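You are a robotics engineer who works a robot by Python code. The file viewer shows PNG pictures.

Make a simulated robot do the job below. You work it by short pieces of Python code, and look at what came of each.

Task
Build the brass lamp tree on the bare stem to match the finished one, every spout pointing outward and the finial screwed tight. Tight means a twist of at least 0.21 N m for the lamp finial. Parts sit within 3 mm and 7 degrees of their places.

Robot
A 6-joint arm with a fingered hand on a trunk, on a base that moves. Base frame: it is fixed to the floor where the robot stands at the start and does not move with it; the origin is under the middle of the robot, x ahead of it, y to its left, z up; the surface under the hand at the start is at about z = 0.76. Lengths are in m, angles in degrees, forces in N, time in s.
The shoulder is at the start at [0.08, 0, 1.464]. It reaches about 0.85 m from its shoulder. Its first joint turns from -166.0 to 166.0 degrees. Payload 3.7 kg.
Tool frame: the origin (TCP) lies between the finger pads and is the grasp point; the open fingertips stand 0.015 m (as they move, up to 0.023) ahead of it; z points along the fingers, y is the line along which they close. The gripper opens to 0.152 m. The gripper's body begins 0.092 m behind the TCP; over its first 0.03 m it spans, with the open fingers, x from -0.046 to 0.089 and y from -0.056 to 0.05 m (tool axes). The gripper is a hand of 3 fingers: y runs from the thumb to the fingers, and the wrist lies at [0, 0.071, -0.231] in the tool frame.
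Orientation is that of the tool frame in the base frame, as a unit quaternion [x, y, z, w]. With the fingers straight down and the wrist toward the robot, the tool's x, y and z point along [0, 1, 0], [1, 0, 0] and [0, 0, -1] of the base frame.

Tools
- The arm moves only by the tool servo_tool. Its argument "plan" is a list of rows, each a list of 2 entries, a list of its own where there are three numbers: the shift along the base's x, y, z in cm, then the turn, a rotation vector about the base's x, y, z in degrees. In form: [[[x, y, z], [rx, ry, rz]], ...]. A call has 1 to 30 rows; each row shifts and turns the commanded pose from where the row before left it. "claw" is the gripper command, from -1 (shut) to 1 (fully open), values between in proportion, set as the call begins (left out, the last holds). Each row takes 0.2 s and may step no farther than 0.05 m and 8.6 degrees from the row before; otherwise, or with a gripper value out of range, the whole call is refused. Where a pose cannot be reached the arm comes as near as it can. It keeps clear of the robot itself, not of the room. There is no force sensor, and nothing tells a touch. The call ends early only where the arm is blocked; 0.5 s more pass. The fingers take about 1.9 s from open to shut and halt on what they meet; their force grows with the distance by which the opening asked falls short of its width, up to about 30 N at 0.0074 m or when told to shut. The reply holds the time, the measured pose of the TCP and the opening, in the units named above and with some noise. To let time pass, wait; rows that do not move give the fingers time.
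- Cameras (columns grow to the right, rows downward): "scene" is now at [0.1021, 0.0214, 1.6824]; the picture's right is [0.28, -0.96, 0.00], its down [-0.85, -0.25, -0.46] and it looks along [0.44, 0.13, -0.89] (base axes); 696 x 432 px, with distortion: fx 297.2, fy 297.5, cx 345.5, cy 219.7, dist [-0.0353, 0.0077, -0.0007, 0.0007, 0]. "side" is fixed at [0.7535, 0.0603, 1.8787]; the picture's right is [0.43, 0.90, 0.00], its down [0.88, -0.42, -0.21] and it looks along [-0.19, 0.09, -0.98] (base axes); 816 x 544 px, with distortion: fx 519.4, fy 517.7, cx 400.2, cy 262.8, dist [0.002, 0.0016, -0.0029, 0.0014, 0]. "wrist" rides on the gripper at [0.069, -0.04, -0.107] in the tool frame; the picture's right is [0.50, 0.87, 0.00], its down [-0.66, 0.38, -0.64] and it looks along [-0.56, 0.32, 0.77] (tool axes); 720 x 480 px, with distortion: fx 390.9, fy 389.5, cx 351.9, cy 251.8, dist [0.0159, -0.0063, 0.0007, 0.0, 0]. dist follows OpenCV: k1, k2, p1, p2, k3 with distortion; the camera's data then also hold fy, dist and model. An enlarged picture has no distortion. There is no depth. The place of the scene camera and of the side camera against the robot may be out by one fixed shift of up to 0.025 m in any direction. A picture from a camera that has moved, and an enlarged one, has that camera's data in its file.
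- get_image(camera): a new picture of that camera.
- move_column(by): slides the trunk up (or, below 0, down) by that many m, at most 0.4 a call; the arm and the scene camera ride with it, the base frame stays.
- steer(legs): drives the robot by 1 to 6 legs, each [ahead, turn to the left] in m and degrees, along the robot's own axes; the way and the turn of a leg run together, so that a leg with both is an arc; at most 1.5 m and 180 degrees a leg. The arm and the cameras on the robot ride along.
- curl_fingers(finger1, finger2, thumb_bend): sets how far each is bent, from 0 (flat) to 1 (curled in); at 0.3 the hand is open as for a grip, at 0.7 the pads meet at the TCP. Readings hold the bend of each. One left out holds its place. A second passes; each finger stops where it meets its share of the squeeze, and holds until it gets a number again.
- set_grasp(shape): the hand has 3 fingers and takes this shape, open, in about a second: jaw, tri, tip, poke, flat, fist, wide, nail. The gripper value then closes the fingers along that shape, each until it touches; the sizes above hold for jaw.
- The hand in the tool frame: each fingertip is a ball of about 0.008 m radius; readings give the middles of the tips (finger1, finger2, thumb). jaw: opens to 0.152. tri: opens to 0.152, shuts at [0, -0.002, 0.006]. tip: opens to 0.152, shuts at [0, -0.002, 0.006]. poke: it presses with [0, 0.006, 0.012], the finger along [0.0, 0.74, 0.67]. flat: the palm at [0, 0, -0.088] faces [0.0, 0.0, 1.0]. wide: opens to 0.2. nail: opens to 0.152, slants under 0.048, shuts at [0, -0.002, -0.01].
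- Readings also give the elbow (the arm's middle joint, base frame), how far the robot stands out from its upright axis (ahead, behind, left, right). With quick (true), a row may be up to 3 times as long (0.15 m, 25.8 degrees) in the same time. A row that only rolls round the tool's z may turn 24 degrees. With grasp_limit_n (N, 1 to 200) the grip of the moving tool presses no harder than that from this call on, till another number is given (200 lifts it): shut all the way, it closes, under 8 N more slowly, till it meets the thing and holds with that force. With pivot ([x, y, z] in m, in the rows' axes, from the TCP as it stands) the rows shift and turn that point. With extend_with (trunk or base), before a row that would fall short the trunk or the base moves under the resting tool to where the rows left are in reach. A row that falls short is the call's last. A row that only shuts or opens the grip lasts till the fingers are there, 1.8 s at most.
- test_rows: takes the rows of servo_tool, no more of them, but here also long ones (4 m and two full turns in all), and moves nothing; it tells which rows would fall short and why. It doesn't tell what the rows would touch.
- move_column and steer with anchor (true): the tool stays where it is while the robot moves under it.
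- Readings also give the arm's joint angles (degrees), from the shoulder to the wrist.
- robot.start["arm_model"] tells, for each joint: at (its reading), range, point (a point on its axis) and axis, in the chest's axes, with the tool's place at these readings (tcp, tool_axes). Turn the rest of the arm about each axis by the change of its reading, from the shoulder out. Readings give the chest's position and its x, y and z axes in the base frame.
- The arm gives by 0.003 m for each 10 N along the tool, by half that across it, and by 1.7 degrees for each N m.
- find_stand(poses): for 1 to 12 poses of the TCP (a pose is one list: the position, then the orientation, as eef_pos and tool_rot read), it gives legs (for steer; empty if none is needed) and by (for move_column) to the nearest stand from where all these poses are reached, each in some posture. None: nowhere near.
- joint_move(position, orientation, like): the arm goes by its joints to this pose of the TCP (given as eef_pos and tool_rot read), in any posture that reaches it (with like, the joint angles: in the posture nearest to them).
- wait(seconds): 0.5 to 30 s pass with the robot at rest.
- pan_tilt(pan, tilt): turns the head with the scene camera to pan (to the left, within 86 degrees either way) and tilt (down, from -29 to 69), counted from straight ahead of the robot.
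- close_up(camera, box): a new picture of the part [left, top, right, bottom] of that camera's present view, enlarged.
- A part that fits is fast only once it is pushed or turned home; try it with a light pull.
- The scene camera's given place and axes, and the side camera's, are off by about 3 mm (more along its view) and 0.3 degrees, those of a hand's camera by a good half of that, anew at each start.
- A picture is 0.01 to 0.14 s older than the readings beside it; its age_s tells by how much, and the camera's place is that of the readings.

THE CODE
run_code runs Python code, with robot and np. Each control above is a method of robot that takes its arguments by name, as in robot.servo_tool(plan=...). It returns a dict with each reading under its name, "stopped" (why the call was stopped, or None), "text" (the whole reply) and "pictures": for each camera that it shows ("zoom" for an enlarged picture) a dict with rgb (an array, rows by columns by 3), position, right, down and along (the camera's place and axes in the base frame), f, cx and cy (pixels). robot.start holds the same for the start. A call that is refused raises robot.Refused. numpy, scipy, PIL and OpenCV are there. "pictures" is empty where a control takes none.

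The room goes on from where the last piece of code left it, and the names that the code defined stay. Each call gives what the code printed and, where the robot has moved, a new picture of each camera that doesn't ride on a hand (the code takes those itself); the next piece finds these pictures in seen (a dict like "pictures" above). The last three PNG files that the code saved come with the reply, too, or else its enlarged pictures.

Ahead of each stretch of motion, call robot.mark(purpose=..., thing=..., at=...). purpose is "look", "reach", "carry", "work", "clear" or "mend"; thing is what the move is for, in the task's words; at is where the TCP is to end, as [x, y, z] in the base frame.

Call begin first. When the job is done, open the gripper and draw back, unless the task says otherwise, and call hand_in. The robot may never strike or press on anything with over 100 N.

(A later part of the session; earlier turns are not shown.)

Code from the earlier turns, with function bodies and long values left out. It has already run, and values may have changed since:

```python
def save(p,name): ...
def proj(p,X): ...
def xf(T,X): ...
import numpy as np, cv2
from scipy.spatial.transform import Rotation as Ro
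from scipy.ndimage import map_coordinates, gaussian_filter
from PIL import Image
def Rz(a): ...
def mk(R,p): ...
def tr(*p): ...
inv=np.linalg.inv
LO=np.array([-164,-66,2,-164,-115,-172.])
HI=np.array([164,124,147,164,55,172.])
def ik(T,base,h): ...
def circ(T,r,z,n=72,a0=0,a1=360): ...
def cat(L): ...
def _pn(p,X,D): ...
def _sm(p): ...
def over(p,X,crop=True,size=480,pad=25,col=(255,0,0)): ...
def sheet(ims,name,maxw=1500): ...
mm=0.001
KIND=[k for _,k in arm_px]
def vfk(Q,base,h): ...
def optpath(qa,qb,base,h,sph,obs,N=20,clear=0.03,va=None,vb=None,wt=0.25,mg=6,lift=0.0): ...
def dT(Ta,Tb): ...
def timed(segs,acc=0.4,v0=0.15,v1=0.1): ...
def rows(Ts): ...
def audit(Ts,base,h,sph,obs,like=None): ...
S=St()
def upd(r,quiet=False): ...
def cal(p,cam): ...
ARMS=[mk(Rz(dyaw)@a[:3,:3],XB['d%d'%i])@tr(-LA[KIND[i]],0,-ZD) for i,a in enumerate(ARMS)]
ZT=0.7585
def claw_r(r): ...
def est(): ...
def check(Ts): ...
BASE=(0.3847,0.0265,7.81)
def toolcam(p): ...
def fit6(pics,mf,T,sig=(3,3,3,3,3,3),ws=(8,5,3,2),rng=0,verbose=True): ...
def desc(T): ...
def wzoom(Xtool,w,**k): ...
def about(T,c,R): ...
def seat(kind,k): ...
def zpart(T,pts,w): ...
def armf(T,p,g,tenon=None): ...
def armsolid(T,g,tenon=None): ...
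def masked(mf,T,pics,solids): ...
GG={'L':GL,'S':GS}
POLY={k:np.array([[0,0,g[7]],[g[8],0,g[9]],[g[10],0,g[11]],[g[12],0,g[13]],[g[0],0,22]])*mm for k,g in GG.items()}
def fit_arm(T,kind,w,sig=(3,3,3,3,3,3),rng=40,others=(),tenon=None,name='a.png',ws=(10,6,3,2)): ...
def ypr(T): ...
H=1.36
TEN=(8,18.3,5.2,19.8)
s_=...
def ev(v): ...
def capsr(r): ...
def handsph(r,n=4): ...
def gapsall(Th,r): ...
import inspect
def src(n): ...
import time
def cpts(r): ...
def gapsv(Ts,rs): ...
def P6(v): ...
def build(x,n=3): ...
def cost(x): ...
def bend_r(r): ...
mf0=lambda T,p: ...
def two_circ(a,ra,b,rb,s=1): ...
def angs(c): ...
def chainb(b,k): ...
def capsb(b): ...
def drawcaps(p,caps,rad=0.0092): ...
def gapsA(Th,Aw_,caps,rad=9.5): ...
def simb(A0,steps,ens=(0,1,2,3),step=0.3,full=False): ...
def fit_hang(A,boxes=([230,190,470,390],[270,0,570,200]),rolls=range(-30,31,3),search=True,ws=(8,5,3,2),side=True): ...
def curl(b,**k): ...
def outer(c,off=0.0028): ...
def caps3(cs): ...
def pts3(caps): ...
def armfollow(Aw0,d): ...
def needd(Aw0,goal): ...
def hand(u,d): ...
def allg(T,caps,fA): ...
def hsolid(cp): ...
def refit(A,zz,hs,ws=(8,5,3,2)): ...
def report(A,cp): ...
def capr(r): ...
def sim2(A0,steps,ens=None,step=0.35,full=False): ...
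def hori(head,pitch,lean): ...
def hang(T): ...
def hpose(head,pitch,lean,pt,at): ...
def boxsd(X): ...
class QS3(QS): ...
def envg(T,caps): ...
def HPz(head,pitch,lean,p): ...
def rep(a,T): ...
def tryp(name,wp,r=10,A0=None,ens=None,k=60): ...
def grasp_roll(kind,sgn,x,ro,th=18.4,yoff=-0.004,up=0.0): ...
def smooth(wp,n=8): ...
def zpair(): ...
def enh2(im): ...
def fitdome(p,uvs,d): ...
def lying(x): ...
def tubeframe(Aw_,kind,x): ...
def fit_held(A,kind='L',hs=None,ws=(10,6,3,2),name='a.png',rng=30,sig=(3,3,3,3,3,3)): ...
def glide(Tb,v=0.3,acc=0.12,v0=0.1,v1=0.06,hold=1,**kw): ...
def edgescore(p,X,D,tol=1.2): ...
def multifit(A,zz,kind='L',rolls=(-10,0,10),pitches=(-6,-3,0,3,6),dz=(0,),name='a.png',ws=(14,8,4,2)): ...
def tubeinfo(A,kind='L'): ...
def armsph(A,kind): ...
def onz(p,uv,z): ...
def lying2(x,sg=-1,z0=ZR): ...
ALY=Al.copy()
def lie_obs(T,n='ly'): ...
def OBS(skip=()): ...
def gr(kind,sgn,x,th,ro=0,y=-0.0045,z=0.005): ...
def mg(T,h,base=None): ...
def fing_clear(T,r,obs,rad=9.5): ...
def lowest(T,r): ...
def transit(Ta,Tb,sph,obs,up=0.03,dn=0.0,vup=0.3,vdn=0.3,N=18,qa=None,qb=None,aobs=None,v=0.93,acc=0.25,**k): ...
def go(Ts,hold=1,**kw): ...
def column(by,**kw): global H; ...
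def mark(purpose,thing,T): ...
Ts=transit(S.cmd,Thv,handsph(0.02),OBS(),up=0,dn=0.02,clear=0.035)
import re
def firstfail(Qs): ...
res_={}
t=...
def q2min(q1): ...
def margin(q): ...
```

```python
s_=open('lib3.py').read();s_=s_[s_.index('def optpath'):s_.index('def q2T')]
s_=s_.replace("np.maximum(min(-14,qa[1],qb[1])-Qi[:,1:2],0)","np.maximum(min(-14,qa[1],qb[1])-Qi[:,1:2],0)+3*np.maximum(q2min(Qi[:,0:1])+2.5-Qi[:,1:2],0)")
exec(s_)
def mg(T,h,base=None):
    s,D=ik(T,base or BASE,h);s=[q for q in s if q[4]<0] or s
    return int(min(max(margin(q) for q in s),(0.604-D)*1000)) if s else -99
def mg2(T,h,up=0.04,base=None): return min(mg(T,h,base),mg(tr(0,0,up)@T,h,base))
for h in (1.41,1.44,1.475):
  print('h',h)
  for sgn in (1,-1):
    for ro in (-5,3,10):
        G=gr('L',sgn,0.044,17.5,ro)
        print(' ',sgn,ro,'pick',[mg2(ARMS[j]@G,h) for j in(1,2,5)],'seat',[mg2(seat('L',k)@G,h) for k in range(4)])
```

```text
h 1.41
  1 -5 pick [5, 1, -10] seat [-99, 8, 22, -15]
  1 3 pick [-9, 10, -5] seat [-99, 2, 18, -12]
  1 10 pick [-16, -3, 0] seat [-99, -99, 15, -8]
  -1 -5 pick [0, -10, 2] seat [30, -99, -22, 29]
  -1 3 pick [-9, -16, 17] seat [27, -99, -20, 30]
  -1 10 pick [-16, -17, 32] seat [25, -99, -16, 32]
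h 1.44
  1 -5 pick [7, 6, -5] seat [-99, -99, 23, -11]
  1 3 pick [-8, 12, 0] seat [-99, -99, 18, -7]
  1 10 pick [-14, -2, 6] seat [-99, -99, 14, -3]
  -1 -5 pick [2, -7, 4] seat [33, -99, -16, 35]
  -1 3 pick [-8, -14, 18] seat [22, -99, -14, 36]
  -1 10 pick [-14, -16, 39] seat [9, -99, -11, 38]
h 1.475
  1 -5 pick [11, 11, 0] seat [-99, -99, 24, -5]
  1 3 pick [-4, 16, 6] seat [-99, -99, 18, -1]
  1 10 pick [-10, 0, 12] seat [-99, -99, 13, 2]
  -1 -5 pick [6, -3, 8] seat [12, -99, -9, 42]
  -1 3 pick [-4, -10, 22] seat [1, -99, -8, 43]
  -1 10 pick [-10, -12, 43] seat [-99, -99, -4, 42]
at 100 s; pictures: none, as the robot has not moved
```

```python
Gp=gr('L',1,0.044,17.5,3);Gm=gr('L',-1,0.044,17.5,3);Gm2=gr('L',-1,0.037,17.5,0);Gl=grasp_roll('L',-1,0.055,-90);Gl2=grasp_roll('L',1,0.055,-90);Gl3=grasp_roll('L',1,0.055,90)
print(Gl[:3,:3].round(2).tolist(),Gl3[:3,:3].round(2).tolist())
for dx,dy in ((0,0),(-0.04,0),(0,0.05),(-0.04,0.05)):
  for hd in (25,40,55,70):
    b=(BASE[0]+dx,BASE[1]+dy,hd)
    for h in (1.38,1.42,1.46):
        print(dx,dy,hd,h,'T+ pick1,5',[mg2(ARMS[j]@Gp,h,base=b) for j in(1,5)],'seat1,2',[mg2(seat('L',k)@Gp,h,base=b) for k in(1,2)],'T- pick2',mg2(ARMS[2]@Gm2,h,base=b),'seat0,3',[mg2(seat('L',k)@Gm2,h,base=b) for k in(0,3)],'ly',[(mg2(ALY@g,h,base=b),mg2(seat('L',0)@g,h,base=b)) for g in(Gl,Gl3)])
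```

```text
[[0.95, -0.32, -0.0], [0.0, -0.0, 1.0], [-0.32, -0.95, -0.0]] [[-0.95, 0.32, 0.0], [0.0, 0.0, 1.0], [0.32, 0.95, -0.0]]
0 0 25 1.38 T+ pick1,5 [10, -10] seat1,2 [15, 19] T- pick2 -9 seat0,3 [20, 22] ly [(-1, -99), (6, 28)]
0 0 25 1.42 T+ pick1,5 [17, -3] seat1,2 [17, 19] T- pick2 -9 seat0,3 [26, 29] ly [(4, -99), (13, 13)]
0 0 25 1.46 T+ pick1,5 [23, 3] seat1,2 [-99, 19] T- pick2 -5 seat0,3 [33, 36] ly [(10, -99), (20, -99)]
0 0 40 1.38 T+ pick1,5 [7, -10] seat1,2 [14, 21] T- pick2 3 seat0,3 [18, 20] ly [(1, -99), (5, 26)]
0 0 40 1.42 T+ pick1,5 [14, -3] seat1,2 [20, 22] T- pick2 4 seat0,3 [24, 27] ly [(7, -99), (12, 13)]
0 0 40 1.46 T+ pick1,5 [20, 4] seat1,2 [8, 22] T- pick2 7 seat0,3 [30, 34] ly [(13, -99), (19, -99)]
0 0 55 1.38 T+ pick1,5 [6, -9] seat1,2 [14, 21] T- pick2 24 seat0,3 [16, 19] ly [(3, -99), (4, 24)]
0 0 55 1.42 T+ pick1,5 [12, -2] seat1,2 [20, 25] T- pick2 33 seat0,3 [22, 26] ly [(9, -99), (11, 9)]
0 0 55 1.46 T+ pick1,5 [19, 5] seat1,2 [19, 26] T- pick2 42 seat0,3 [28, 33] ly [(15, -99), (19, -99)]
0 0 70 1.38 T+ pick1,5 [6, -7] seat1,2 [14, 20] T- pick2 27 seat0,3 [15, 19] ly [(4, -99), (5, 22)]
0 0 70 1.42 T+ pick1,5 [12, 0] seat1,2 [20, 27] T- pick2 35 seat0,3 [21, 26] ly [(10, -99), (12, 2)]
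0 0 70 1.46 T+ pick1,5 [19, 7] seat1,2 [25, 31] T- pick2 45 seat0,3 [27, 33] ly [(17, -99), (19, -99)]
-0.04 0 25 1.38 T+ pick1,5 [12, -6] seat1,2 [19, 26] T- pick2 11 seat0,3 [20, 25] ly [(0, -99), (8, 23)]
-0.04 0 25 1.42 T+ pick1,5 [19, 0] seat1,2 [15, 27] T- pick2 11 seat0,3 [26, 31] ly [(5, -99), (15, -99)]
-0.04 0 25 1.46 T+ pick1,5 [25, 7] seat1,2 [-99, 28] T- pick2 13 seat0,3 [14, 39] ly [(11, -99), (23, -99)]
-0.04 0 40 1.38 T+ pick1,5 [10, -6] seat1,2 [17, 24] T- pick2 24 seat0,3 [18, 23] ly [(1, -99), (7, 22)]
-0.04 0 40 1.42 T+ pick1,5 [16, 0] seat1,2 [24, 30] T- pick2 24 seat0,3 [24, 30] ly [(7, -99), (14, -99)]
-0.04 0 40 1.46 T+ pick1,5 [23, 8] seat1,2 [6, 31] T- pick2 26 seat0,3 [18, 37] ly [(14, -99), (22, -99)]
-0.04 0 55 1.38 T+ pick1,5 [8, -4] seat1,2 [17, 22] T- pick2 30 seat0,3 [16, 22] ly [(3, -99), (7, 17)]
-0.04 0 55 1.42 T+ pick1,5 [15, 2] seat1,2 [23, 29] T- pick2 38 seat0,3 [22, 29] ly [(9, -99), (14, -99)]
-0.04 0 55 1.46 T+ pick1,5 [21, 9] seat1,2 [16, 35] T- pick2 46 seat0,3 [18, 33] ly [(16, -99), (22, -99)]
-0.04 0 70 1.38 T+ pick1,5 [8, -2] seat1,2 [18, 22] T- pick2 32 seat0,3 [15, 23] ly [(5, -99), (8, 9)]
-0.04 0 70 1.42 T+ pick1,5 [15, 4] seat1,2 [24, 28] T- pick2 40 seat0,3 [21, 27] ly [(11, -99), (15, -99)]
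-0.04 0 70 1.46 T+ pick1,5 [21, 12] seat1,2 [21, 36] T- pick2 47 seat0,3 [13, 28] ly [(18, -99), (22, -99)]
0 0.05 25 1.38 T+ pick1,5 [1, -12] seat1,2 [10, 17] T- pick2 -2 seat0,3 [14, 14] ly [(6, -99), (1, 22)]
0 0.05 25 1.42 T+ pick1,5 [7, -4] seat1,2 [16, 19] T- pick2 -2 seat0,3 [20, 21] ly [(12, -99), (8, 28)]
0 0.05 25 1.46 T+ pick1,5 [14, 2] seat1,2 [22, 20] T- pick2 1 seat0,3 [26, 29] ly [(18, -99), (15, -99)]
0 0.05 40 1.38 T+ pick1,5 [0, -10] seat1,2 [9, 15] T- pick2 23 seat0,3 [12, 13] ly [(8, -99), (0, 19)]
0 0.05 40 1.42 T+ pick1,5 [6, -3] seat1,2 [15, 22] T- pick2 32 seat0,3 [18, 15] ly [(14, -99), (7, 25)]
0 0.05 40 1.46 T+ pick1,5 [12, 4] seat1,2 [21, 23] T- pick2 41 seat0,3 [24, 15] ly [(20, -99), (15, -99)]
0 0.05 55 1.38 T+ pick1,5 [-1, -9] seat1,2 [9, 13] T- pick2 26 seat0,3 [10, 12] ly [(10, -99), (1, 17)]
0 0.05 55 1.42 T+ pick1,5 [5, -1] seat1,2 [15, 17] T- pick2 34 seat0,3 [16, 12] ly [(16, -99), (8, 22)]
0 0.05 55 1.46 T+ pick1,5 [12, 6] seat1,2 [22, 16] T- pick2 44 seat0,3 [22, 12] ly [(22, -99), (15, -99)]
0 0.05 70 1.38 T+ pick1,5 [0, -6] seat1,2 [10, 12] T- pick2 28 seat0,3 [9, 13] ly [(11, -99), (2, 15)]
0 0.05 70 1.42 T+ pick1,5 [6, 0] seat1,2 [16, 13] T- pick2 37 seat0,3 [15, 15] ly [(17, -99), (9, 14)]
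0 0.05 70 1.46 T+ pick1,5 [12, 9] seat1,2 [23, 13] T- pick2 46 seat0,3 [21, 14] ly [(23, -99), (16, -99)]
-0.04 0.05 25 1.38 T+ pick1,5 [4, -7] seat1,2 [13, 18] T- pick2 16 seat0,3 [14, 17] ly [(6, -99), (4, 21)]
-0.04 0.05 25 1.42 T+ pick1,5 [10, 0] seat1,2 [19, 25] T- pick2 16 seat0,3 [20, 24] ly [(11, -99), (11, 7)]
-0.04 0.05 25 1.46 T+ pick1,5 [17, 7] seat1,2 [26, 30] T- pick2 18 seat0,3 [26, 31] ly [(18, -99), (18, -99)]
-0.04 0.05 40 1.38 T+ pick1,5 [2, -6] seat1,2 [12, 16] T- pick2 28 seat0,3 [12, 16] ly [(8, -99), (3, 19)]
-0.04 0.05 40 1.42 T+ pick1,5 [9, 0] seat1,2 [19, 23] T- pick2 37 seat0,3 [17, 23] ly [(14, -99), (11, 5)]
-0.04 0.05 40 1.46 T+ pick1,5 [16, 8] seat1,2 [25, 30] T- pick2 46 seat0,3 [24, 25] ly [(20, -99), (18, -99)]
-0.04 0.05 55 1.38 T+ pick1,5 [2, -4] seat1,2 [13, 14] T- pick2 31 seat0,3 [10, 16] ly [(10, -99), (4, 17)]
-0.04 0.05 55 1.42 T+ pick1,5 [9, 2] seat1,2 [19, 21] T- pick2 39 seat0,3 [16, 23] ly [(16, -99), (11, 0)]
-0.04 0.05 55 1.46 T+ pick1,5 [15, 9] seat1,2 [26, 21] T- pick2 49 seat0,3 [22, 25] ly [(22, -99), (19, -99)]
-0.04 0.05 70 1.38 T+ pick1,5 [3, -2] seat1,2 [14, 14] T- pick2 34 seat0,3 [9, 17] ly [(11, -99), (5, 16)]
-0.04 0.05 70 1.42 T+ pick1,5 [9, 5] seat1,2 [20, 20] T- pick2 42 seat0,3 [15, 19] ly [(17, -99), (12, -99)]
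-0.04 0.05 70 1.46 T+ pick1,5 [16, -99] seat1,2 [27, 20] T- pick2 52 seat0,3 [21, 19] ly [(24, -99), (20, -99)]
at 100 s; pictures: none, as the robot has not moved
```

```python
p=robot.close_up(camera='side',box=[170,110,470,310])['pictures']['zoom'];p=cal(p,'side')
im=(255*(p['rgb']/255.)**0.6).astype(np.uint8)
B_=mk(Rz(7.9),[0.3798,0.0275,0])
for z,r_ in((0.25,0.268),(0.76,0.06)):
    cv2.polylines(im,[(proj(p,circ(B_,r_,z)[0])*16).astype(np.int32)],True,(255,0,0),1,cv2.LINE_AA,4)
for z in (0.3,0.76):
    cv2.polylines(im,[(proj(p,xf(B_,[[-0.09,-0.1,z],[-0.09,0.1,z],[-0.22,0.1,z],[-0.22,-0.1,z]]))*16).astype(np.int32)],True,(255,255,0),1,cv2.LINE_AA,4)
Image.fromarray(im).save('a.png');print(S.r['text'])
print([onz(p,uv,ZT).round(3) for uv in((200,520),(800,205))])
```

```text
clock: 99.7
eef_pos: [0.5025, 0.4156, 0.958]
tool_rot: [-0.219, 0.671, 0.708, -0.02]
width: 0.0072
shape: fingers
bend: [0.66, 0.67, 0.69]
fingertips: [[0.0127, 0.0079, 0.0061], [-0.0125, 0.0078, 0.0062], [-0.0005, -0.0101, 0.006]]
joint angles: [-49.6, -18.7, 0.0, 105.3, 40.7, -49.4, -76.6]
elbow: [0.4195, -0.0267, 1.0773]
trunk travel left (down, up): [-0.771, 0.069]
robot x, y, heading: [0.3798, 0.0275, 7.9]
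stands out: [0.268, 0.268, 0.39, 0.304]
chest position: [0.3843, 0.0261, 1.4113]
chest axes: [[0.9907, 0.136, -0.0001], [-0.136, 0.9907, -0.0001], [0.0, 0.0001, 1.0]]
head pan, tilt: [16.4, 62.6]
[array([ 0.481, -0.19 ,  0.758]), array([0.453, 0.37 , 0.758])]
at 100 s; pictures: a.png
```

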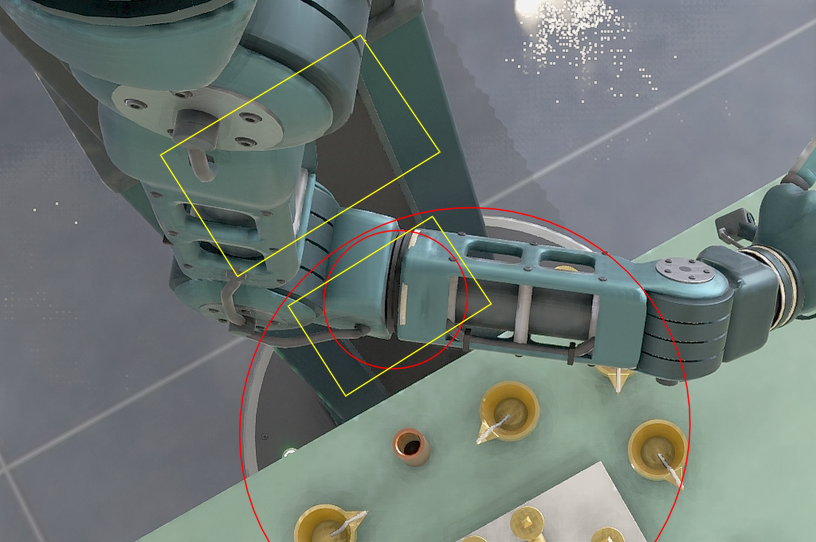

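```python
B2=(0.3798+0.0045*np.cos(np.radians(55)),0.0275+0.0045*np.sin(np.radians(55))-0.001,55.0)
G1=gr('L',1,0.044,17.5,3,y=-0.0048,z=0.0053);Tg=ARMS[1]@G1;Thv=tr(0,0,0.028)@Tg
for name,Tp in (('hover',Thv),('a',tr(0.02,0.02,0.05)@Tg),('b',tr(0.03,0.04,0.06)@Tg),('c',tr(0.0,0.06,0.06)@Tg)):
    print(name,[mg(Tp,1.46,(B2[0],B2[1],hd)) for hd in (8,16,24,32,40,48,55)],[ik(Tp,(B2[0],B2[1],hd),1.46)[0][0][:2].round(0).tolist() for hd in (8,30,55)])
```

```text
hover [-2, 8, 25, 23, 22, 21, 20] [[29.0, -22.0], [59.0, -19.0], [87.0, -13.0]]
a [1, 5, 16, 24, 23, 22, 21] [[20.0, -21.0], [50.0, -18.0], [79.0, -13.0]]
b [3, 5, 12, 26, 25, 24, 23] [[13.0, -20.0], [44.0, -18.0], [74.0, -13.0]]
c [-12, -10, -7, 4, 29, 27, 26] [[7.0, -25.0], [39.0, -23.0], [71.0, -18.0]]
at 100 s; pictures: none, as the robot has not moved
```

```python
mark('reach','long arm',Tg)
column(0.05)
Tp=tr(0.045,0.04,0.055)@Tg
print([mg(Tp,1.46,(B2[0],B2[1],hd)) for hd in (8,16,24,32,40,48,55)])
Ts=transit(S.cmd,Tp,handsph(0.02),OBS(),up=0,dn=0,clear=0.035)
t=check(Ts)
if 'every row' in t:
    go(Ts,hold=0,claw=claw_r(0.020),grasp_limit_n=15);print(S.tips.round(4).tolist())
    w0=robot.get_image(camera='wrist')['pictures']['wrist'];save(w0,'b.png')
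```

```text
t=101.0 stop: None pos [0.5028, 0.4158, 1.008] q [-49.7, -18.7, 105.3, 40.7, -49.4, -76.6] h 1.4604 w 0.0072 bend [0.66, 0.67, 0.69] r [15.0, 14.7, 10.1] z [6.1, 6.2, 6.0]
H 1.46 1.4604 [ 0.      0.0007 -0.0008]
[11, 13, 19, 28, 26, 25, 25]
rows 29 margin 7 q4min 106 q2min -19 maxdq 6 tilt 90 zmax 1.009 {'a0t1': '34@27', 'a0t0': '34@27', 'stem': '35@3', 'a1t1': '35@29', 'a1t0': '35@29'}
test: every row is in reach
t=107.2 stop: None pos [0.7201, 0.087, 0.8628] q [11.4, -17.7, 106.9, 39.6, -79.9, 72.8] h 1.4604 w 0.0229 bend [0.64, 0.64, 0.64] r [19.5, 19.6, 20.9] z [5.4, 5.6, 5.9]
   meas-cmd mm [-1.2 -0.7 -0.3] deg [-0.16  0.17 -0.04]
[[0.0168, 0.0099, 0.0054], [-0.0163, 0.0108, 0.0056], [-0.0002, -0.0209, 0.0059]]
at 107 s; pictures: scene, side, b.png
```

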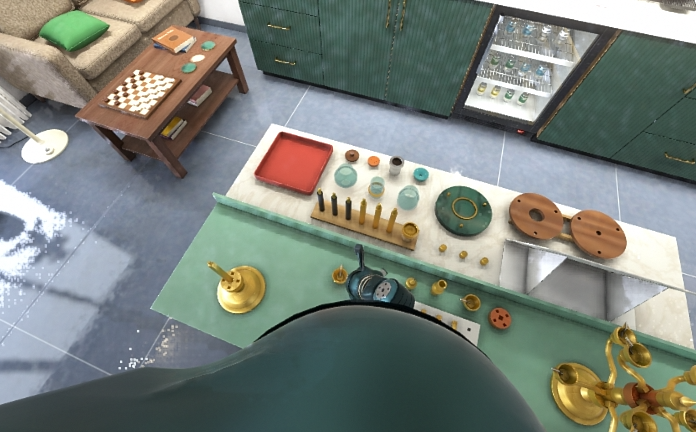

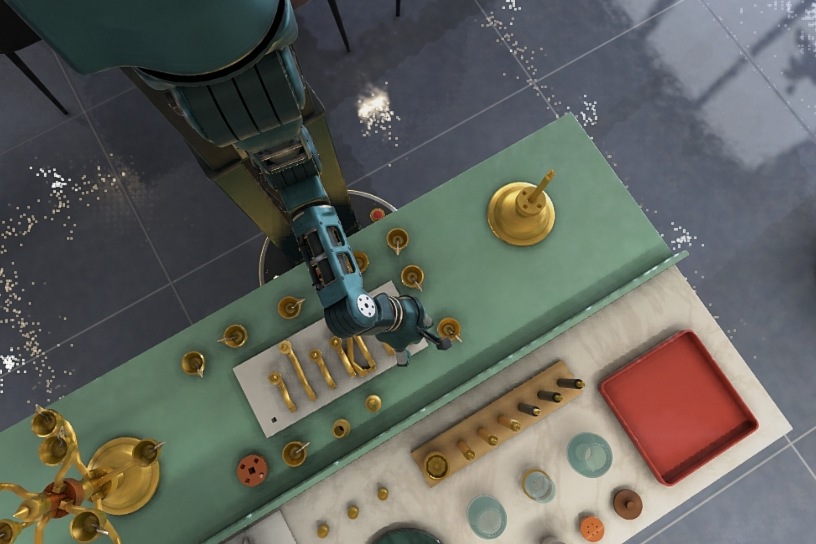

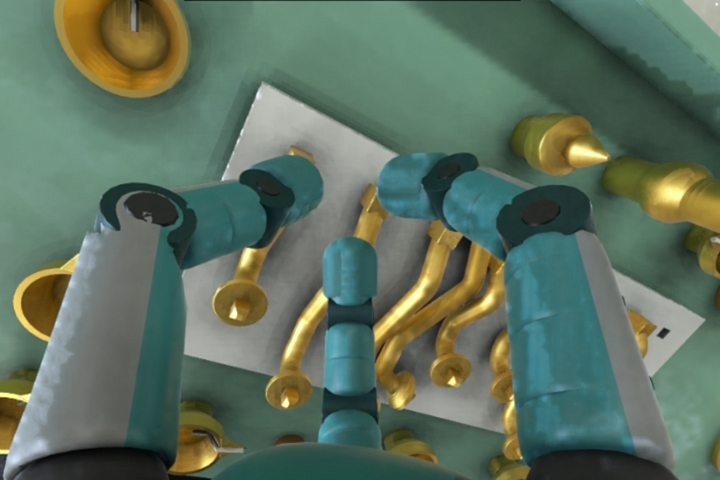

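```python
def rackfit(w,js,Tc=None,ws=(12,6,3,2),rng=30,name='a.png'):
    """shift of the standing arms against the map, seen from the wrist"""
    Tc=S.cmd if Tc is None else Tc;Ti=inv(Tc);wt=toolcam(w)
    sol_=[hsolid(capr(np.clip(S.rt*1000,6.5,84)))]+[armsolid(Ti@ARMS[j],GG[KIND[j]]) for j in js]
    R0=Ti@ARMS[js[0]];two=lambda T,p:cat([armf(T@inv(ARMS[js[0]])@ARMS[j],p,GG[KIND[j]]) for j in js])
    zz=[wzoom(np.concatenate([xf(Ti@ARMS[j],[[0,0,0],[0,0,.017],[POLY[KIND[j]][-1,0]+.013,.013,.04],[POLY[KIND[j]][-1,0]+.013,-.013,.04]]) for j in js]),w)]
    mf=masked(two,R0,zz,sol_);R1,sd=fit6(zz,mf,R0,sig=(3,3,3,.7,.7,.7),ws=ws,rng=rng)
    if name: sheet([over(p,mf(R1,p)[0],crop=False,size=440) for p in zz],name)
    D=Tc@R1@inv(ARMS[js[0]]);print('map shift at arm',((xf(D,ARMS[js[0]][:3,3])[0]-ARMS[js[0]][:3,3])*1000).round(2),dT(np.eye(4),D)[1].round(2),sd.round(2));return D
r=robot.steer(legs=[[0.0,47.0]],anchor=True);upd(r);print(r['text'])
print(dT(S.cmd,S.T),S.base)
```

```text
t=114.4 stop: None pos [0.721, 0.085, 0.8629] q [71.3, -10.6, 101.2, 40.3, -89.3, 63.7] h 1.4604 w 0.0229 bend [0.64, 0.64, 0.64] r [19.5, 19.6, 20.9] z [5.4, 5.6, 5.9]
clock: 114.4
eef_pos: [0.721, 0.085, 0.8629]
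tool_rot: [0.988, 0.025, 0.154, 0.022]
width: 0.0229
shape: jaw
bend: [0.64, 0.64, 0.64]
fingertips: [[0.0168, 0.0099, 0.0054], [-0.0163, 0.0108, 0.0056], [-0.0002, -0.0209, 0.0059]]
joint angles: [71.3, -10.6, 0.0, 101.2, 40.3, -89.3, 63.7]
elbow: [0.4023, 0.0995, 1.1199]
trunk travel left (down, up): [-0.82, 0.02]
robot x, y, heading: [0.3797, 0.0246, 54.2]
stands out: [0.329, 0.268, 0.304, 0.304]
chest position: [0.3823, 0.0258, 1.4604]
chest axes: [[0.5833, 0.8122, 0.0], [-0.8122, 0.5833, 0.0], [0.0, 0.0, 1.0]]
head pan, tilt: [16.4, 62.6]
(array([-0.0003, -0.0027, -0.0002]), array([-0.0902,  0.2964, -0.4942])) (np.float64(0.3823), np.float64(0.0258), np.float64(54.31511822504548))
at 114 s; pictures: scene, side
```

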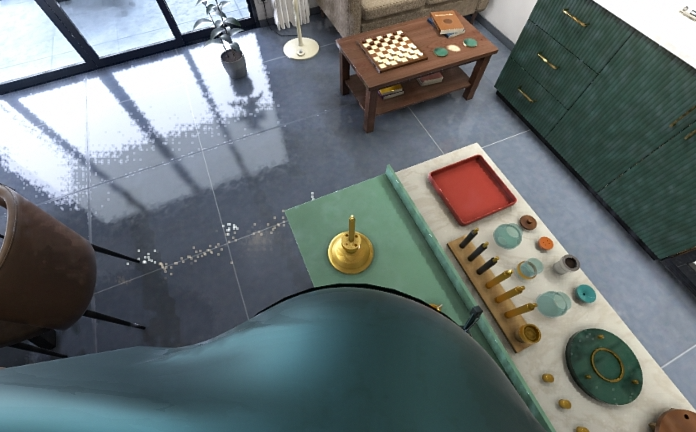

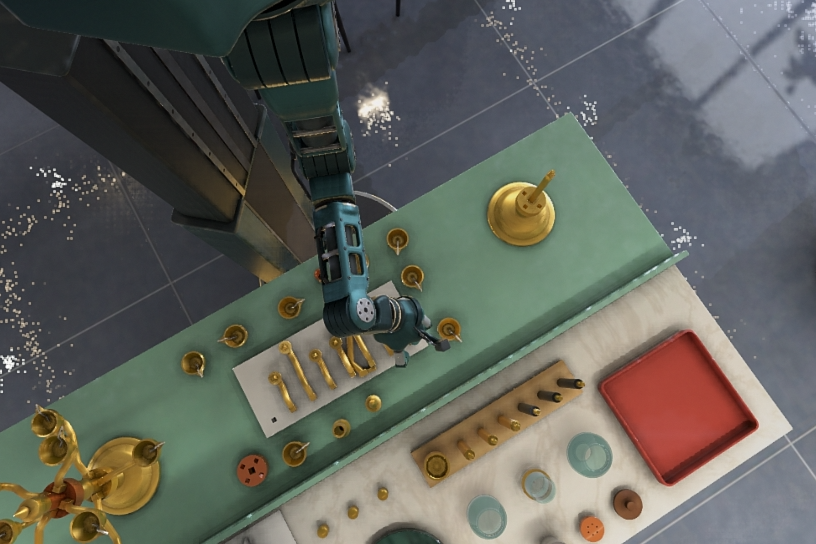

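```python
BASE=(0.3823,0.0258,54.3);S.cmd=est();print(dT(S.cmd,S.T))
Ts=timed([(smooth([S.cmd,tr(0.012,0.008,0.042)@Tg,Thv]),0.5)],acc=0.2);audit(Ts,BASE,H,handsph(0.02),OBS(),S.q)
go(Ts,hold=2)
w=robot.get_image(camera='wrist')['pictures']['wrist'];save(w,'b.png')
D=rackfit(w,[1,0],name='c.png')
Ti=inv(S.cmd);oth=[armsolid(Ti@ARMS[j],GG[KIND[j]]) for j in(0,2)]
A,sd=fit_arm(Ti@D@ARMS[1],'L',w,sig=(2,2,2,.7,.7,.7),others=oth,rng=0,ws=(6,4,2));print(desc(S.cmd@A),desc(ARMS[1]),sd.round(2))
```

```text
(array([ 0.0003,  0.0003, -0.0001]), array([0.0412, 0.0442, 0.0332]))
rows 5 margin 21 q4min 98 q2min -14 maxdq 5 tilt 18 zmax 0.863 {'a1t1': '14@5', 'a1t0': '15@5', 'a0p': '20@5', 'a0d': '20@5', 'a2p': '23@5'}
t=115.9 stop: None pos [0.6762, 0.0473, 0.8353] q [85.0, -13.9, 97.9, 39.6, -93.4, 48.4] h 1.4604 w 0.0229 bend [0.64, 0.64, 0.64] r [19.5, 19.6, 20.9] z [5.4, 5.6, 5.9]
   meas-cmd mm [-0.1 -0.4 -0.8] deg [0.05 0.07 0.12]
  fit ['312/332 med 0.31']
map shift at arm [ 1.67 -0.17  0.73] [-0.02  0.27 -0.22] [0.07 0.06 0.28 0.22 0.2  0.06]
  fit ['93/105 med 0.26', '171/176 med 0.25']
p [723.59  55.3  786.21] yaw -176.20 tilt(x,y) [-0.58 -0.04] p [721.75  55.26 784.64] yaw -176.15 tilt(x,y) [-0.43 -0.03] [0.05 0.07 0.22 0.12 0.15 0.05]
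at 116 s; pictures: scene, side, b.png, c.png, a.png
```

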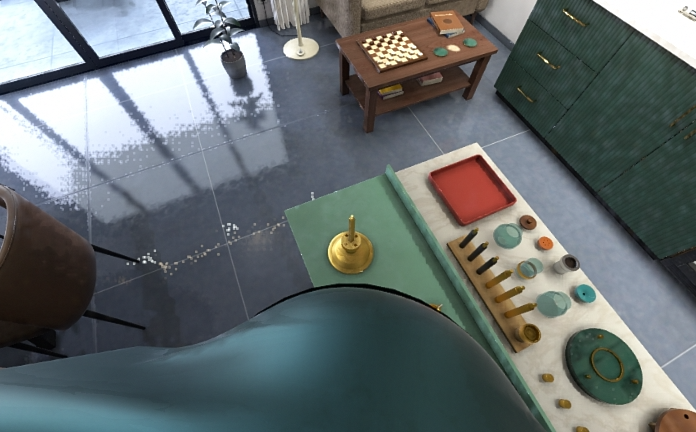

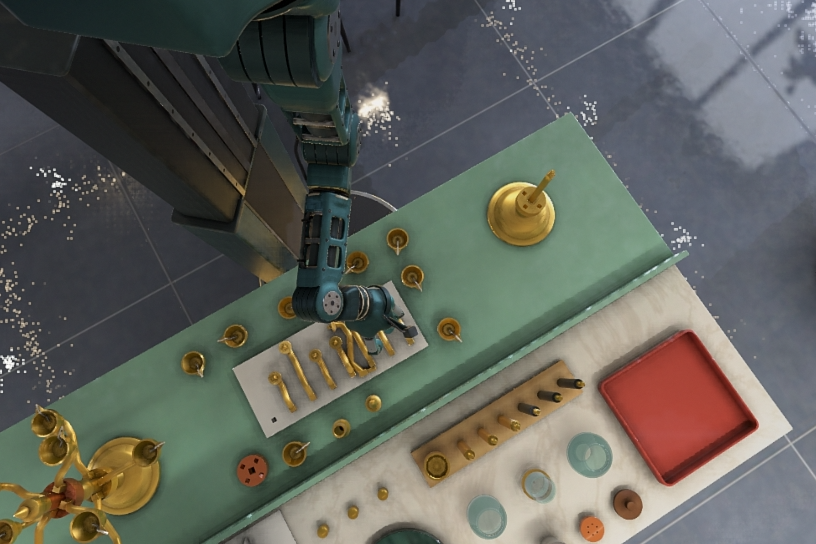

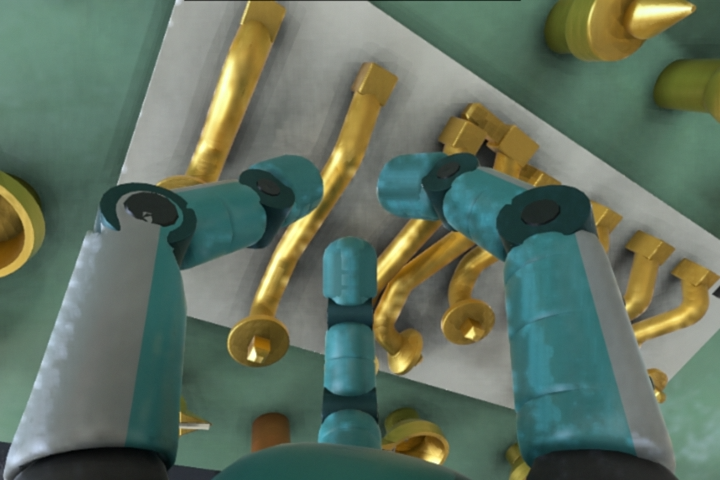

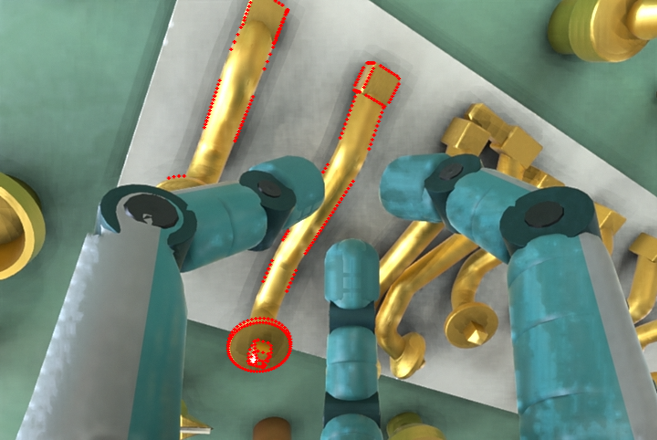

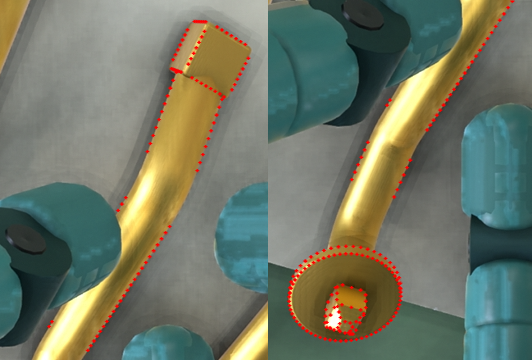

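```python
Aw=S.cmd@A;Aw=tr(0,0,-0.0003)@Aw
Tg=Aw@gr('L',1,0.044,17.5,3,y=-0.0043,z=0.0050);Tm=tr(0,0,0.012)@Aw@gr('L',1,0.044,17.5,3,y=-0.0050,z=0.0050)
mark('reach','long arm',Tg)
go(timed([(smooth([S.cmd,Tm,Tg]),0.22)],acc=0.1,v0=0.08,v1=0.04),hold=2);print(S.tips.round(4).tolist())
A=fit_held(inv(S.cmd)@Aw,rng=12,sig=(2,2,2,1,1,1));print(desc(S.cmd@A))
```

```text
t=117.2 stop: None pos [0.6806, 0.0484, 0.8077] q [84.6, -12.3, 90.3, 39.5, -88.6, 44.9] h 1.4604 w 0.0229 bend [0.64, 0.64, 0.64] r [19.5, 19.6, 20.9] z [5.4, 5.6, 5.9]
   meas-cmd mm [ 2.4  0.2 -1.2] deg [0.04 0.22 0.16]
[[0.0168, 0.0099, 0.0054], [-0.0163, 0.0108, 0.0056], [-0.0002, -0.0209, 0.0059]]
  fit ['110/143 med 0.28', '186/192 med 0.23']
tube (y,z) at x=-15,0,15: [-4.4, 4.87] [-4.36, 4.6] [-4.33, 4.33] tenon end [30.21 -6.91 54.25] sd [0.04 0.07 0.2  0.11 0.14 0.05]
p [723.19  55.29 786.27] yaw -176.29 tilt(x,y) [-0.7  -0.06]
at 117 s; pictures: scene, side, a.png
```

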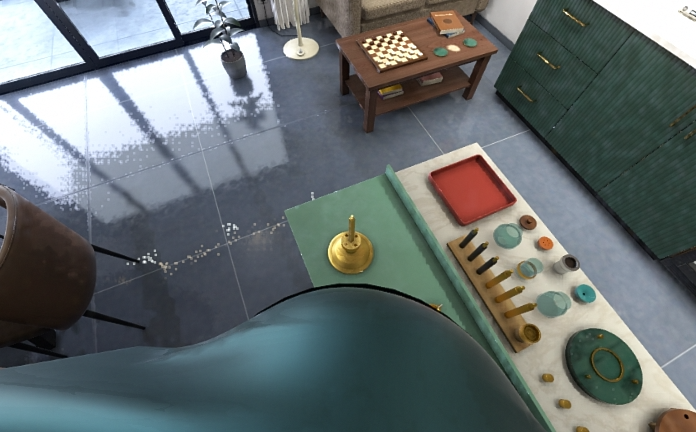

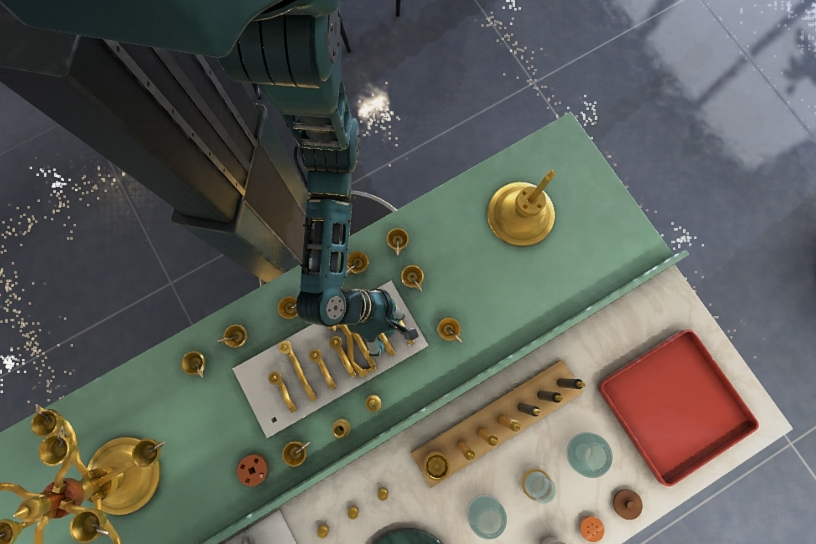

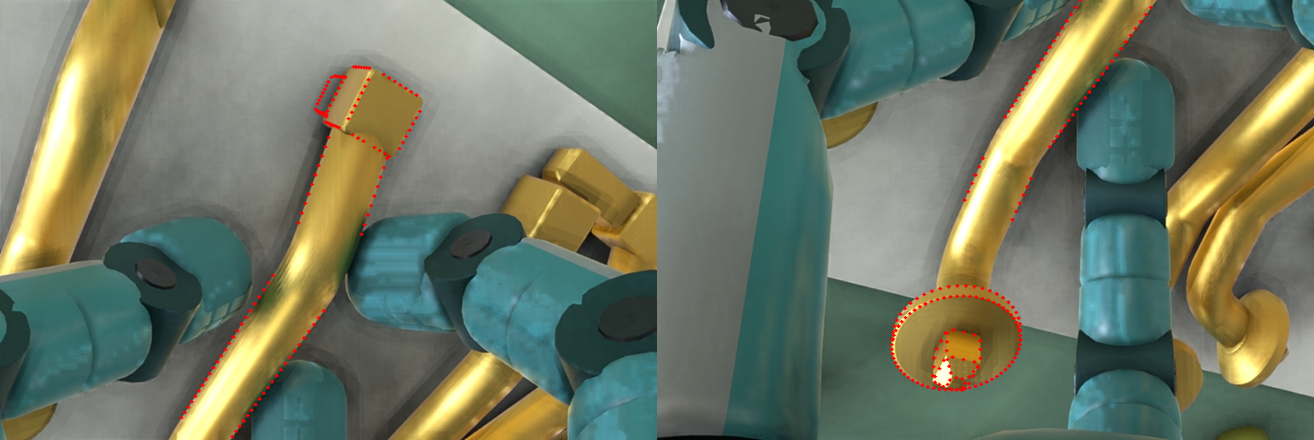

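```python
A_open=A.copy()
curl([0.643,0.645,0.68])
A=fit_held(A,rng=9,sig=(2,2,2,1,1,1));print(desc(S.cmd@A))
```

```text
t=119.1 stop: None pos [0.6805, 0.0479, 0.8079] q [84.7, -12.4, 90.4, 39.5, -88.6, 44.9] h 1.4604 w 0.0124 bend [0.64, 0.64, 0.67] r [19.2, 19.6, 12.5] z [5.9, 5.6, 4.3]
[[0.0164, 0.01, 0.0059], [-0.0163, 0.0108, 0.0056], [-0.0003, -0.0125, 0.0043]]
  fit ['63/124 med 0.33', '59/176 med 0.41']
tube (y,z) at x=-15,0,15: [-5.09, 6.05] [-4.92, 6.52] [-4.75, 6.99] tenon end [27.47 -5.49 57.64] sd [0.06 0.1  0.33 0.18 0.25 0.1 ]
p [722.65  54.23 782.24] yaw -177.53 tilt(x,y) [2.   1.77]
at 119 s; pictures: scene, side, a.png
```

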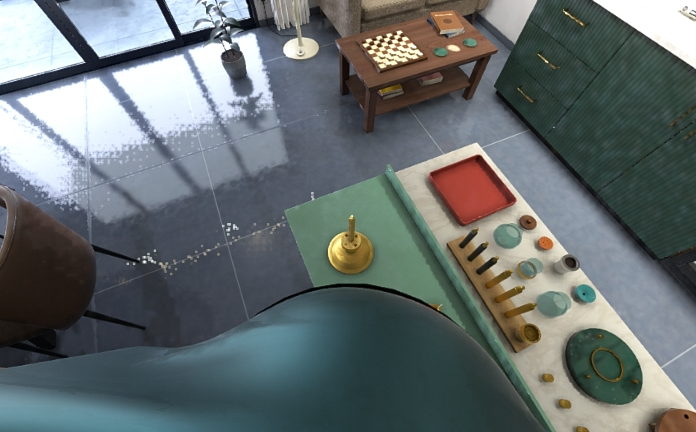

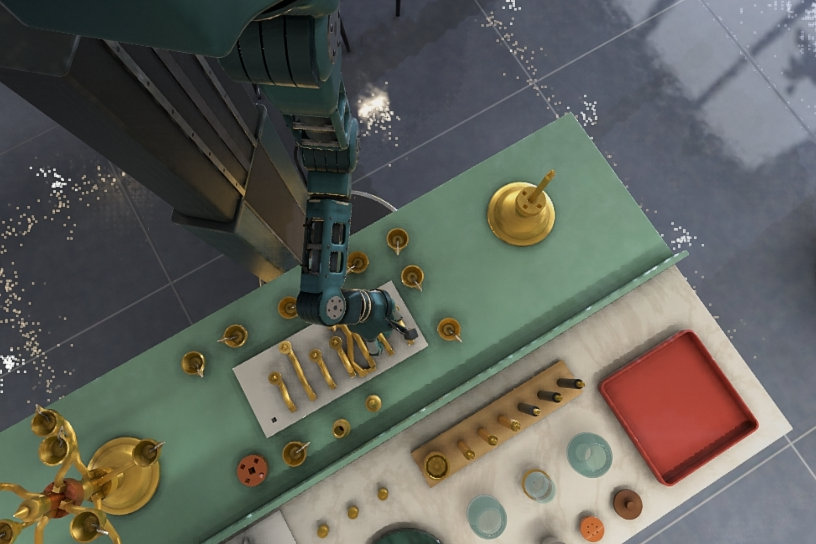

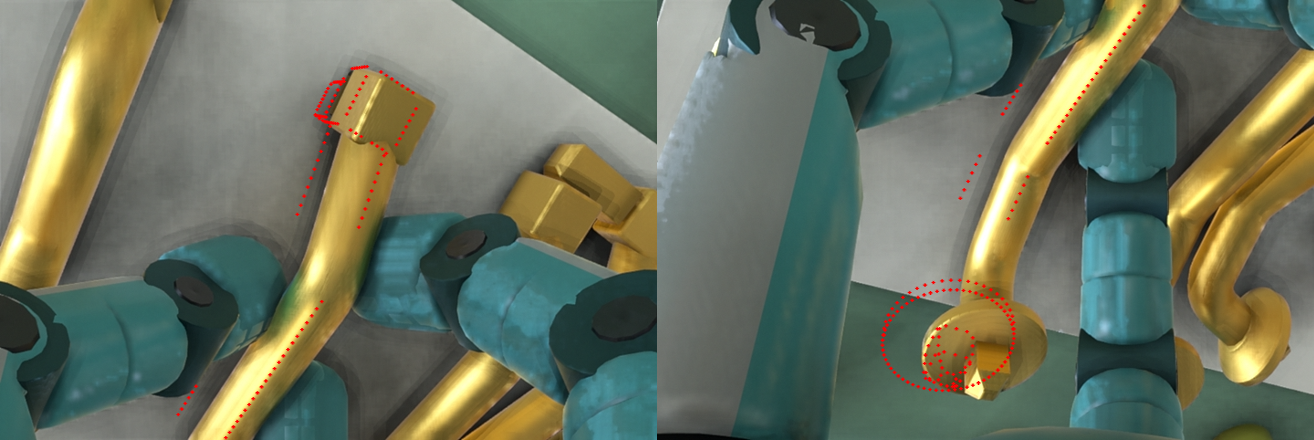

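```python
def gradmaps(p,sg):
    key='_gm%g'%sg
    if key not in p:
        im=gaussian_filter(_sm(p),(0.7,0.7,0));gx=np.gradient(im,axis=1);gy=np.gradient(im,axis=0)
        a=(gx*gx).sum(-1);b=(gx*gy).sum(-1);c=(gy*gy).sum(-1);m=np.sqrt(a+c)+1e-6;s=np.minimum(m,7)**0.8*(m>1.5)/(m*m)
        Tn=np.stack([(a-c)*s,2*b*s],-1).astype(np.float32)
        p[key]=cv2.GaussianBlur(Tn,(0,0),sg)*sg if sg>0.5 else Tn
    return p[key]
def cem(pics,mf,T,c=None,sig=(3,3,3,4,4,4),M=1500,sched=(9,9,6,6,4,4,2.5,2.5,1.5,1.5),seed_=0):
    """pose search; turns about the point c (same frame as T), in that frame's axes"""
    rg=np.random.default_rng(seed_);c=T[:3,3] if c is None else np.array(c);data=[]
    for p in pics:
        X,D=mf(T,p)
        if len(X)==0: continue
        u,n=_pn(p,X,D);data.append((p,(X-c).astype(np.float32),np.stack([n[:,0]**2-n[:,1]**2,2*n[:,0]*n[:,1]],1).astype(np.float32)))
    sig=np.array(sig,float);mu=np.zeros(6);C=np.diag(sig**2)
    def score(x,sg):
        R=Ro.from_rotvec(x[:,3:],degrees=True).as_matrix().astype(np.float32);s=0
        for p,X,q in data:
            K=np.array([p['right'],p['down'],p['along']],np.float32);Y=np.einsum('mij,nj->mni',K@R,X)+((c+x[:,:3]*mm-p['position'])@K.T).astype(np.float32)[:,None]
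            U=np.rint(Y[...,0]/Y[...,2]*p['f']+p['cx']).astype(int);V=np.rint(Y[...,1]/Y[...,2]*p['f']+p['cy']).astype(int);G=gradmaps(p,sg);Hh,W=G.shape[:2]
            ok=(U>=0)&(U<W)&(V>=0)&(V<Hh);g=(G[V.clip(0,Hh-1),U.clip(0,W-1)]*q).sum(-1);s=s+(np.sqrt(np.maximum(g,0))*ok).sum(1)
        return s-1.0*((x/sig)**2).sum(1)
    keep=np.zeros((1,6))
    for i,sg in enumerate(sched):
        x=np.r_[keep,rg.multivariate_normal(mu,C,M*(4 if i==0 else 1))];s=score(x,sg);o=np.argsort(-s)[:M//25];keep=x[o[:10]];mu=x[o].mean(0);C=np.cov(x[o].T)*1.5+np.diag((sig*0.01*sg)**2)
    x=keep[0];return tr(x[:3]*mm)@about(T,c,Ro.from_rotvec(x[3:],degrees=True).as_matrix())
def fit_held(A,kind='L',name='a.png',sig=(1.5,2.5,2.5,4,3,3),new=True,others=(),tenon=TEN,search=True):
    g=GG[kind];L_=g[0]
    if new:
        w=robot.get_image(camera='wrist')['pictures']['wrist'];S.w=w
        S.zz=[zpart(A,[[-10,10,-22],[-10,-10,20],[-10,10,20],[-10,-10,-22],[L_*0.5,10,22],[L_*0.5,-10,0]],w),zpart(A,[[L_*0.45,9,0],[L_*0.45,-9,20],[L_+17,17,33],[L_+17,-17,33],[L_-17,17,47],[L_-17,-17,47],[L_,0,0]],w)]
    zz=S.zz;hs=hsolid(capr(np.clip(S.rt*1000,6.5,84)));m0=lambda T,p:armf(T,p,g,tenon);sol_=lambda T:[armsolid(T,g,tenon),hs]+list(others)
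    if search: A=cem(zz,masked(m0,A,zz,sol_(A)),A,c=xf(A,[0.045 if kind=='L' else 0.028,0,0.018])[0],sig=sig)
    for it in range(2):
        mf=masked(m0,A,zz,sol_(A));A,sd=fit6(zz,mf,A,sig=(2,2,2,2,2,2),ws=(6,3) if it==0 else (3,2),verbose=it==1)
    S.ims=[over(p,mf(A,p)[0],crop=False,size=400) for p in zz];S.sd=sd
    if name: sheet(S.ims,name)
    tubeinfo(A,kind);return A
t0=time.time();A=fit_held(A_open,new=False,tenon=None);print(time.time()-t0,desc(S.cmd@A),ypr(S.cmd@A))
```

```text
fit ['95/107 med 0.33', '166/175 med 0.40']
tube (y,z) at x=-15,0,15: [-1.2, 2.16] [-1.5, 1.12] [-1.81, 0.09] hump x 16.0 tenon end [32.83 -7.88 48.89]
8.256935834884644 p [723.07  55.51 792.05] yaw -173.76 tilt(x,y) [-3.23 -3.21] [-173.8    3.6   -2.8]
at 119 s; pictures: a.png
```

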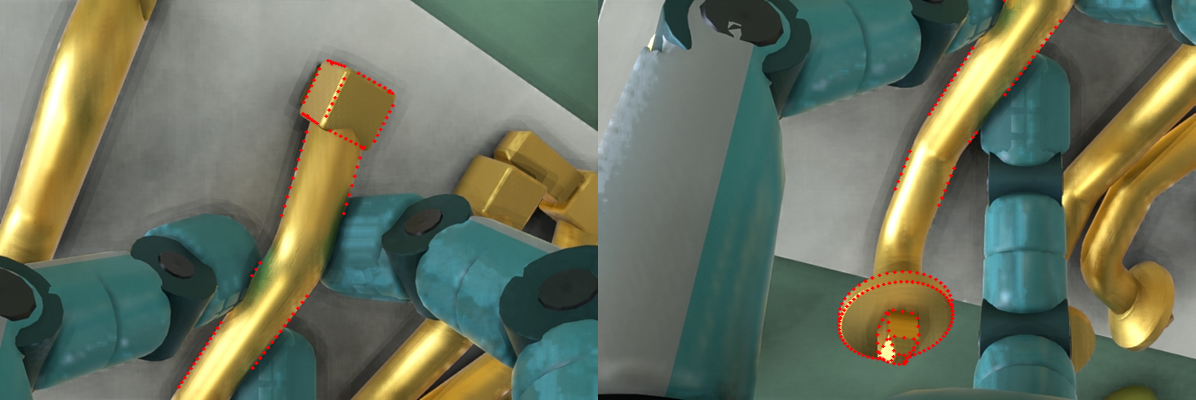

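```python
A_grip=A.copy()
T=tr(0,0,0.006)@S.cmd;mark('carry','long arm',seat('L',1)@inv(A))
glide(T,v=0.12,acc=0.05,v0=0.04,v1=0.03,hold=2);print(S.tips.round(4).tolist())
A=fit_held(A_grip,tenon=None);print(desc(S.cmd@A),ypr(S.cmd@A),((xf(S.cmd@A,POLY['L'][2:4])[:,2]-0.0059-0.7862)*1000).round(1))
```

```text
t=120.8 stop: None pos [0.678, 0.0487, 0.8145] q [84.6, -12.9, 92.4, 39.5, -89.7, 45.9] h 1.4604 w 0.0118 bend [0.65, 0.64, 0.67] r [18.3, 19.6, 12.5] z [5.9, 5.6, 4.3]
   meas-cmd mm [-0.2  0.5 -0.4] deg [0.06 0.22 0.05]
[[0.0159, 0.009, 0.0059], [-0.0163, 0.0108, 0.0056], [-0.0003, -0.0125, 0.0043]]
  fit ['103/117 med 0.39', '167/177 med 0.35']
tube (y,z) at x=-15,0,15: [-1.22, 1.75] [-1.58, 0.25] [-1.93, -1.24] hump x 15.8 tenon end [34.19 -6.97 47.12]
p [723.21  55.14 800.18] yaw -173.87 tilt(x,y) [-5.08 -2.07] [-173.9    5.3   -1.5] [6.1 8.9]
at 121 s; pictures: scene, side, a.png
```

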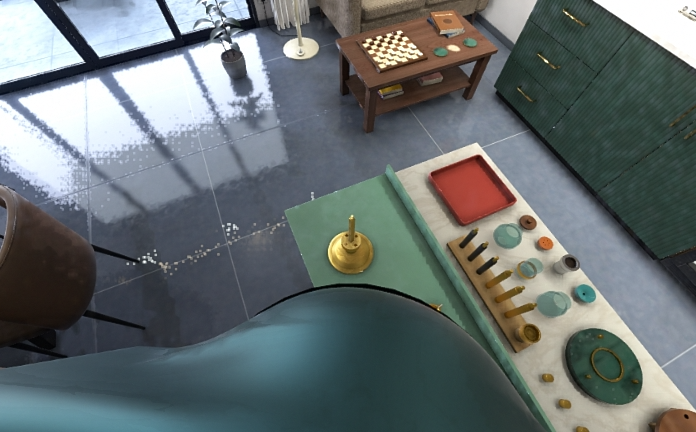

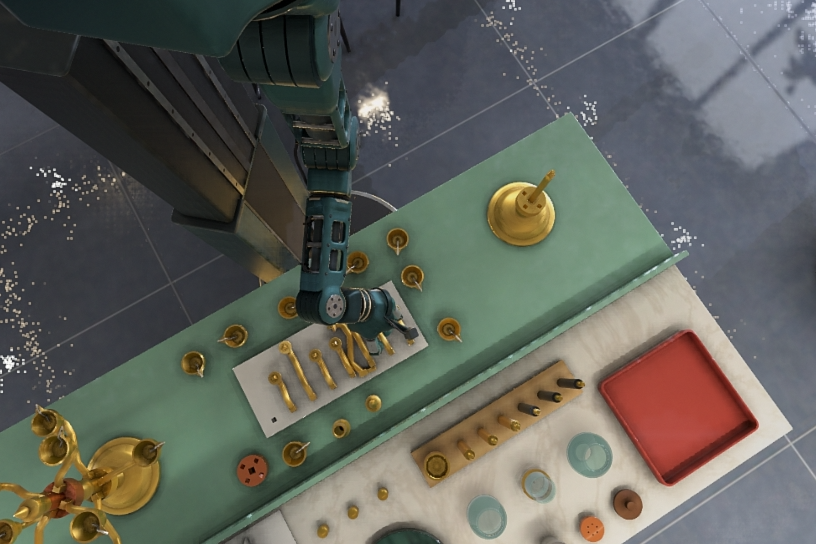

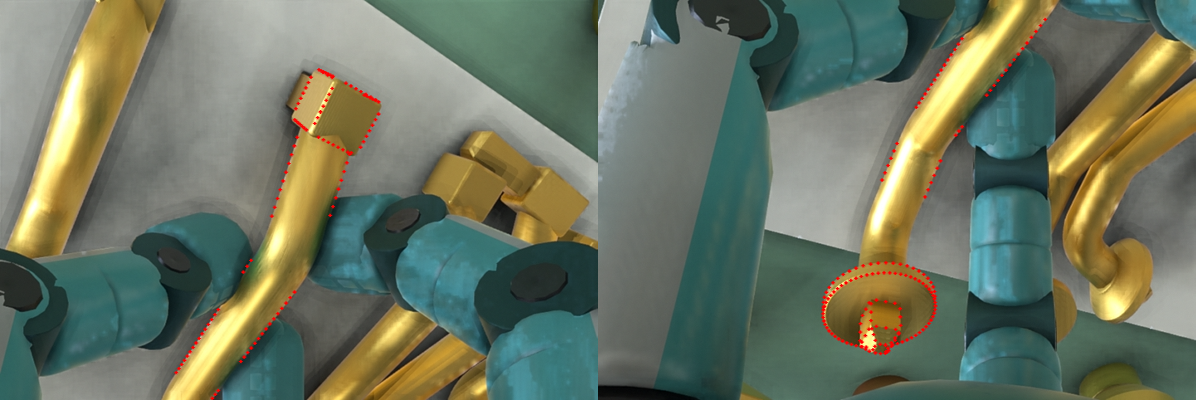

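```python
T=tr(0,0,-0.0095)@S.cmd;mark('mend','long arm',T)
print(((xf(T@A,POLY['L'][2:4])[:,2]-0.0059-0.7862)*1000).round(1),lowest(T,19.6))
T=tr(0,0,-0.0065)@S.cmd
glide(T,v=0.12,acc=0.05,v0=0.04,v1=0.03,hold=0)
curl([0.641,0.643,bend_r(21)])
A=fit_held(A_open,tenon=None,sig=(1.5,2,3,3,3,3));print(desc(S.cmd@A),ypr(S.cmd@A),((xf(S.cmd@A,POLY['L'][2:4])[:,2]-0.0059-0.7862)*1000).round(1))
```

```text
[-3.4 -0.6] [ 9.9 -1.6  3.1]
t=121.9 stop: None pos [0.6785, 0.0481, 0.8074] q [84.6, -12.3, 90.3, 39.5, -88.5, 44.8] h 1.4604 w 0.0151 bend [0.62, 0.64, 0.7] r [23.7, 20.1, 11.3] z [7.2, 6.5, 7.1]
   meas-cmd mm [ 0.3 -0.1 -1. ] deg [0.04 0.22 0.16]
t=123.0 stop: None pos [0.6796, 0.0477, 0.8075] q [84.6, -12.4, 90.3, 39.5, -88.6, 44.9] h 1.4604 w 0.0208 bend [0.64, 0.64, 0.63] r [18.1, 20.5, 22.6] z [5.8, 6.0, 7.1]
[[0.0155, 0.0093, 0.0058], [-0.0178, 0.0102, 0.006], [-0.0001, -0.0226, 0.0071]]
  fit ['116/133 med 0.23', '182/189 med 0.25']
tube (y,z) at x=-15,0,15: [-2.91, 1.13] [-3.2, -0.68] [-3.5, -2.49] hump x 15.1 tenon end [34.5  -6.65 45.68]
p [722.59  55.51 795.12] yaw -174.69 tilt(x,y) [-6.48 -0.26] [-174.7    6.5    0.3] [-0.7  1.6]
at 123 s; pictures: scene, side, a.png
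```

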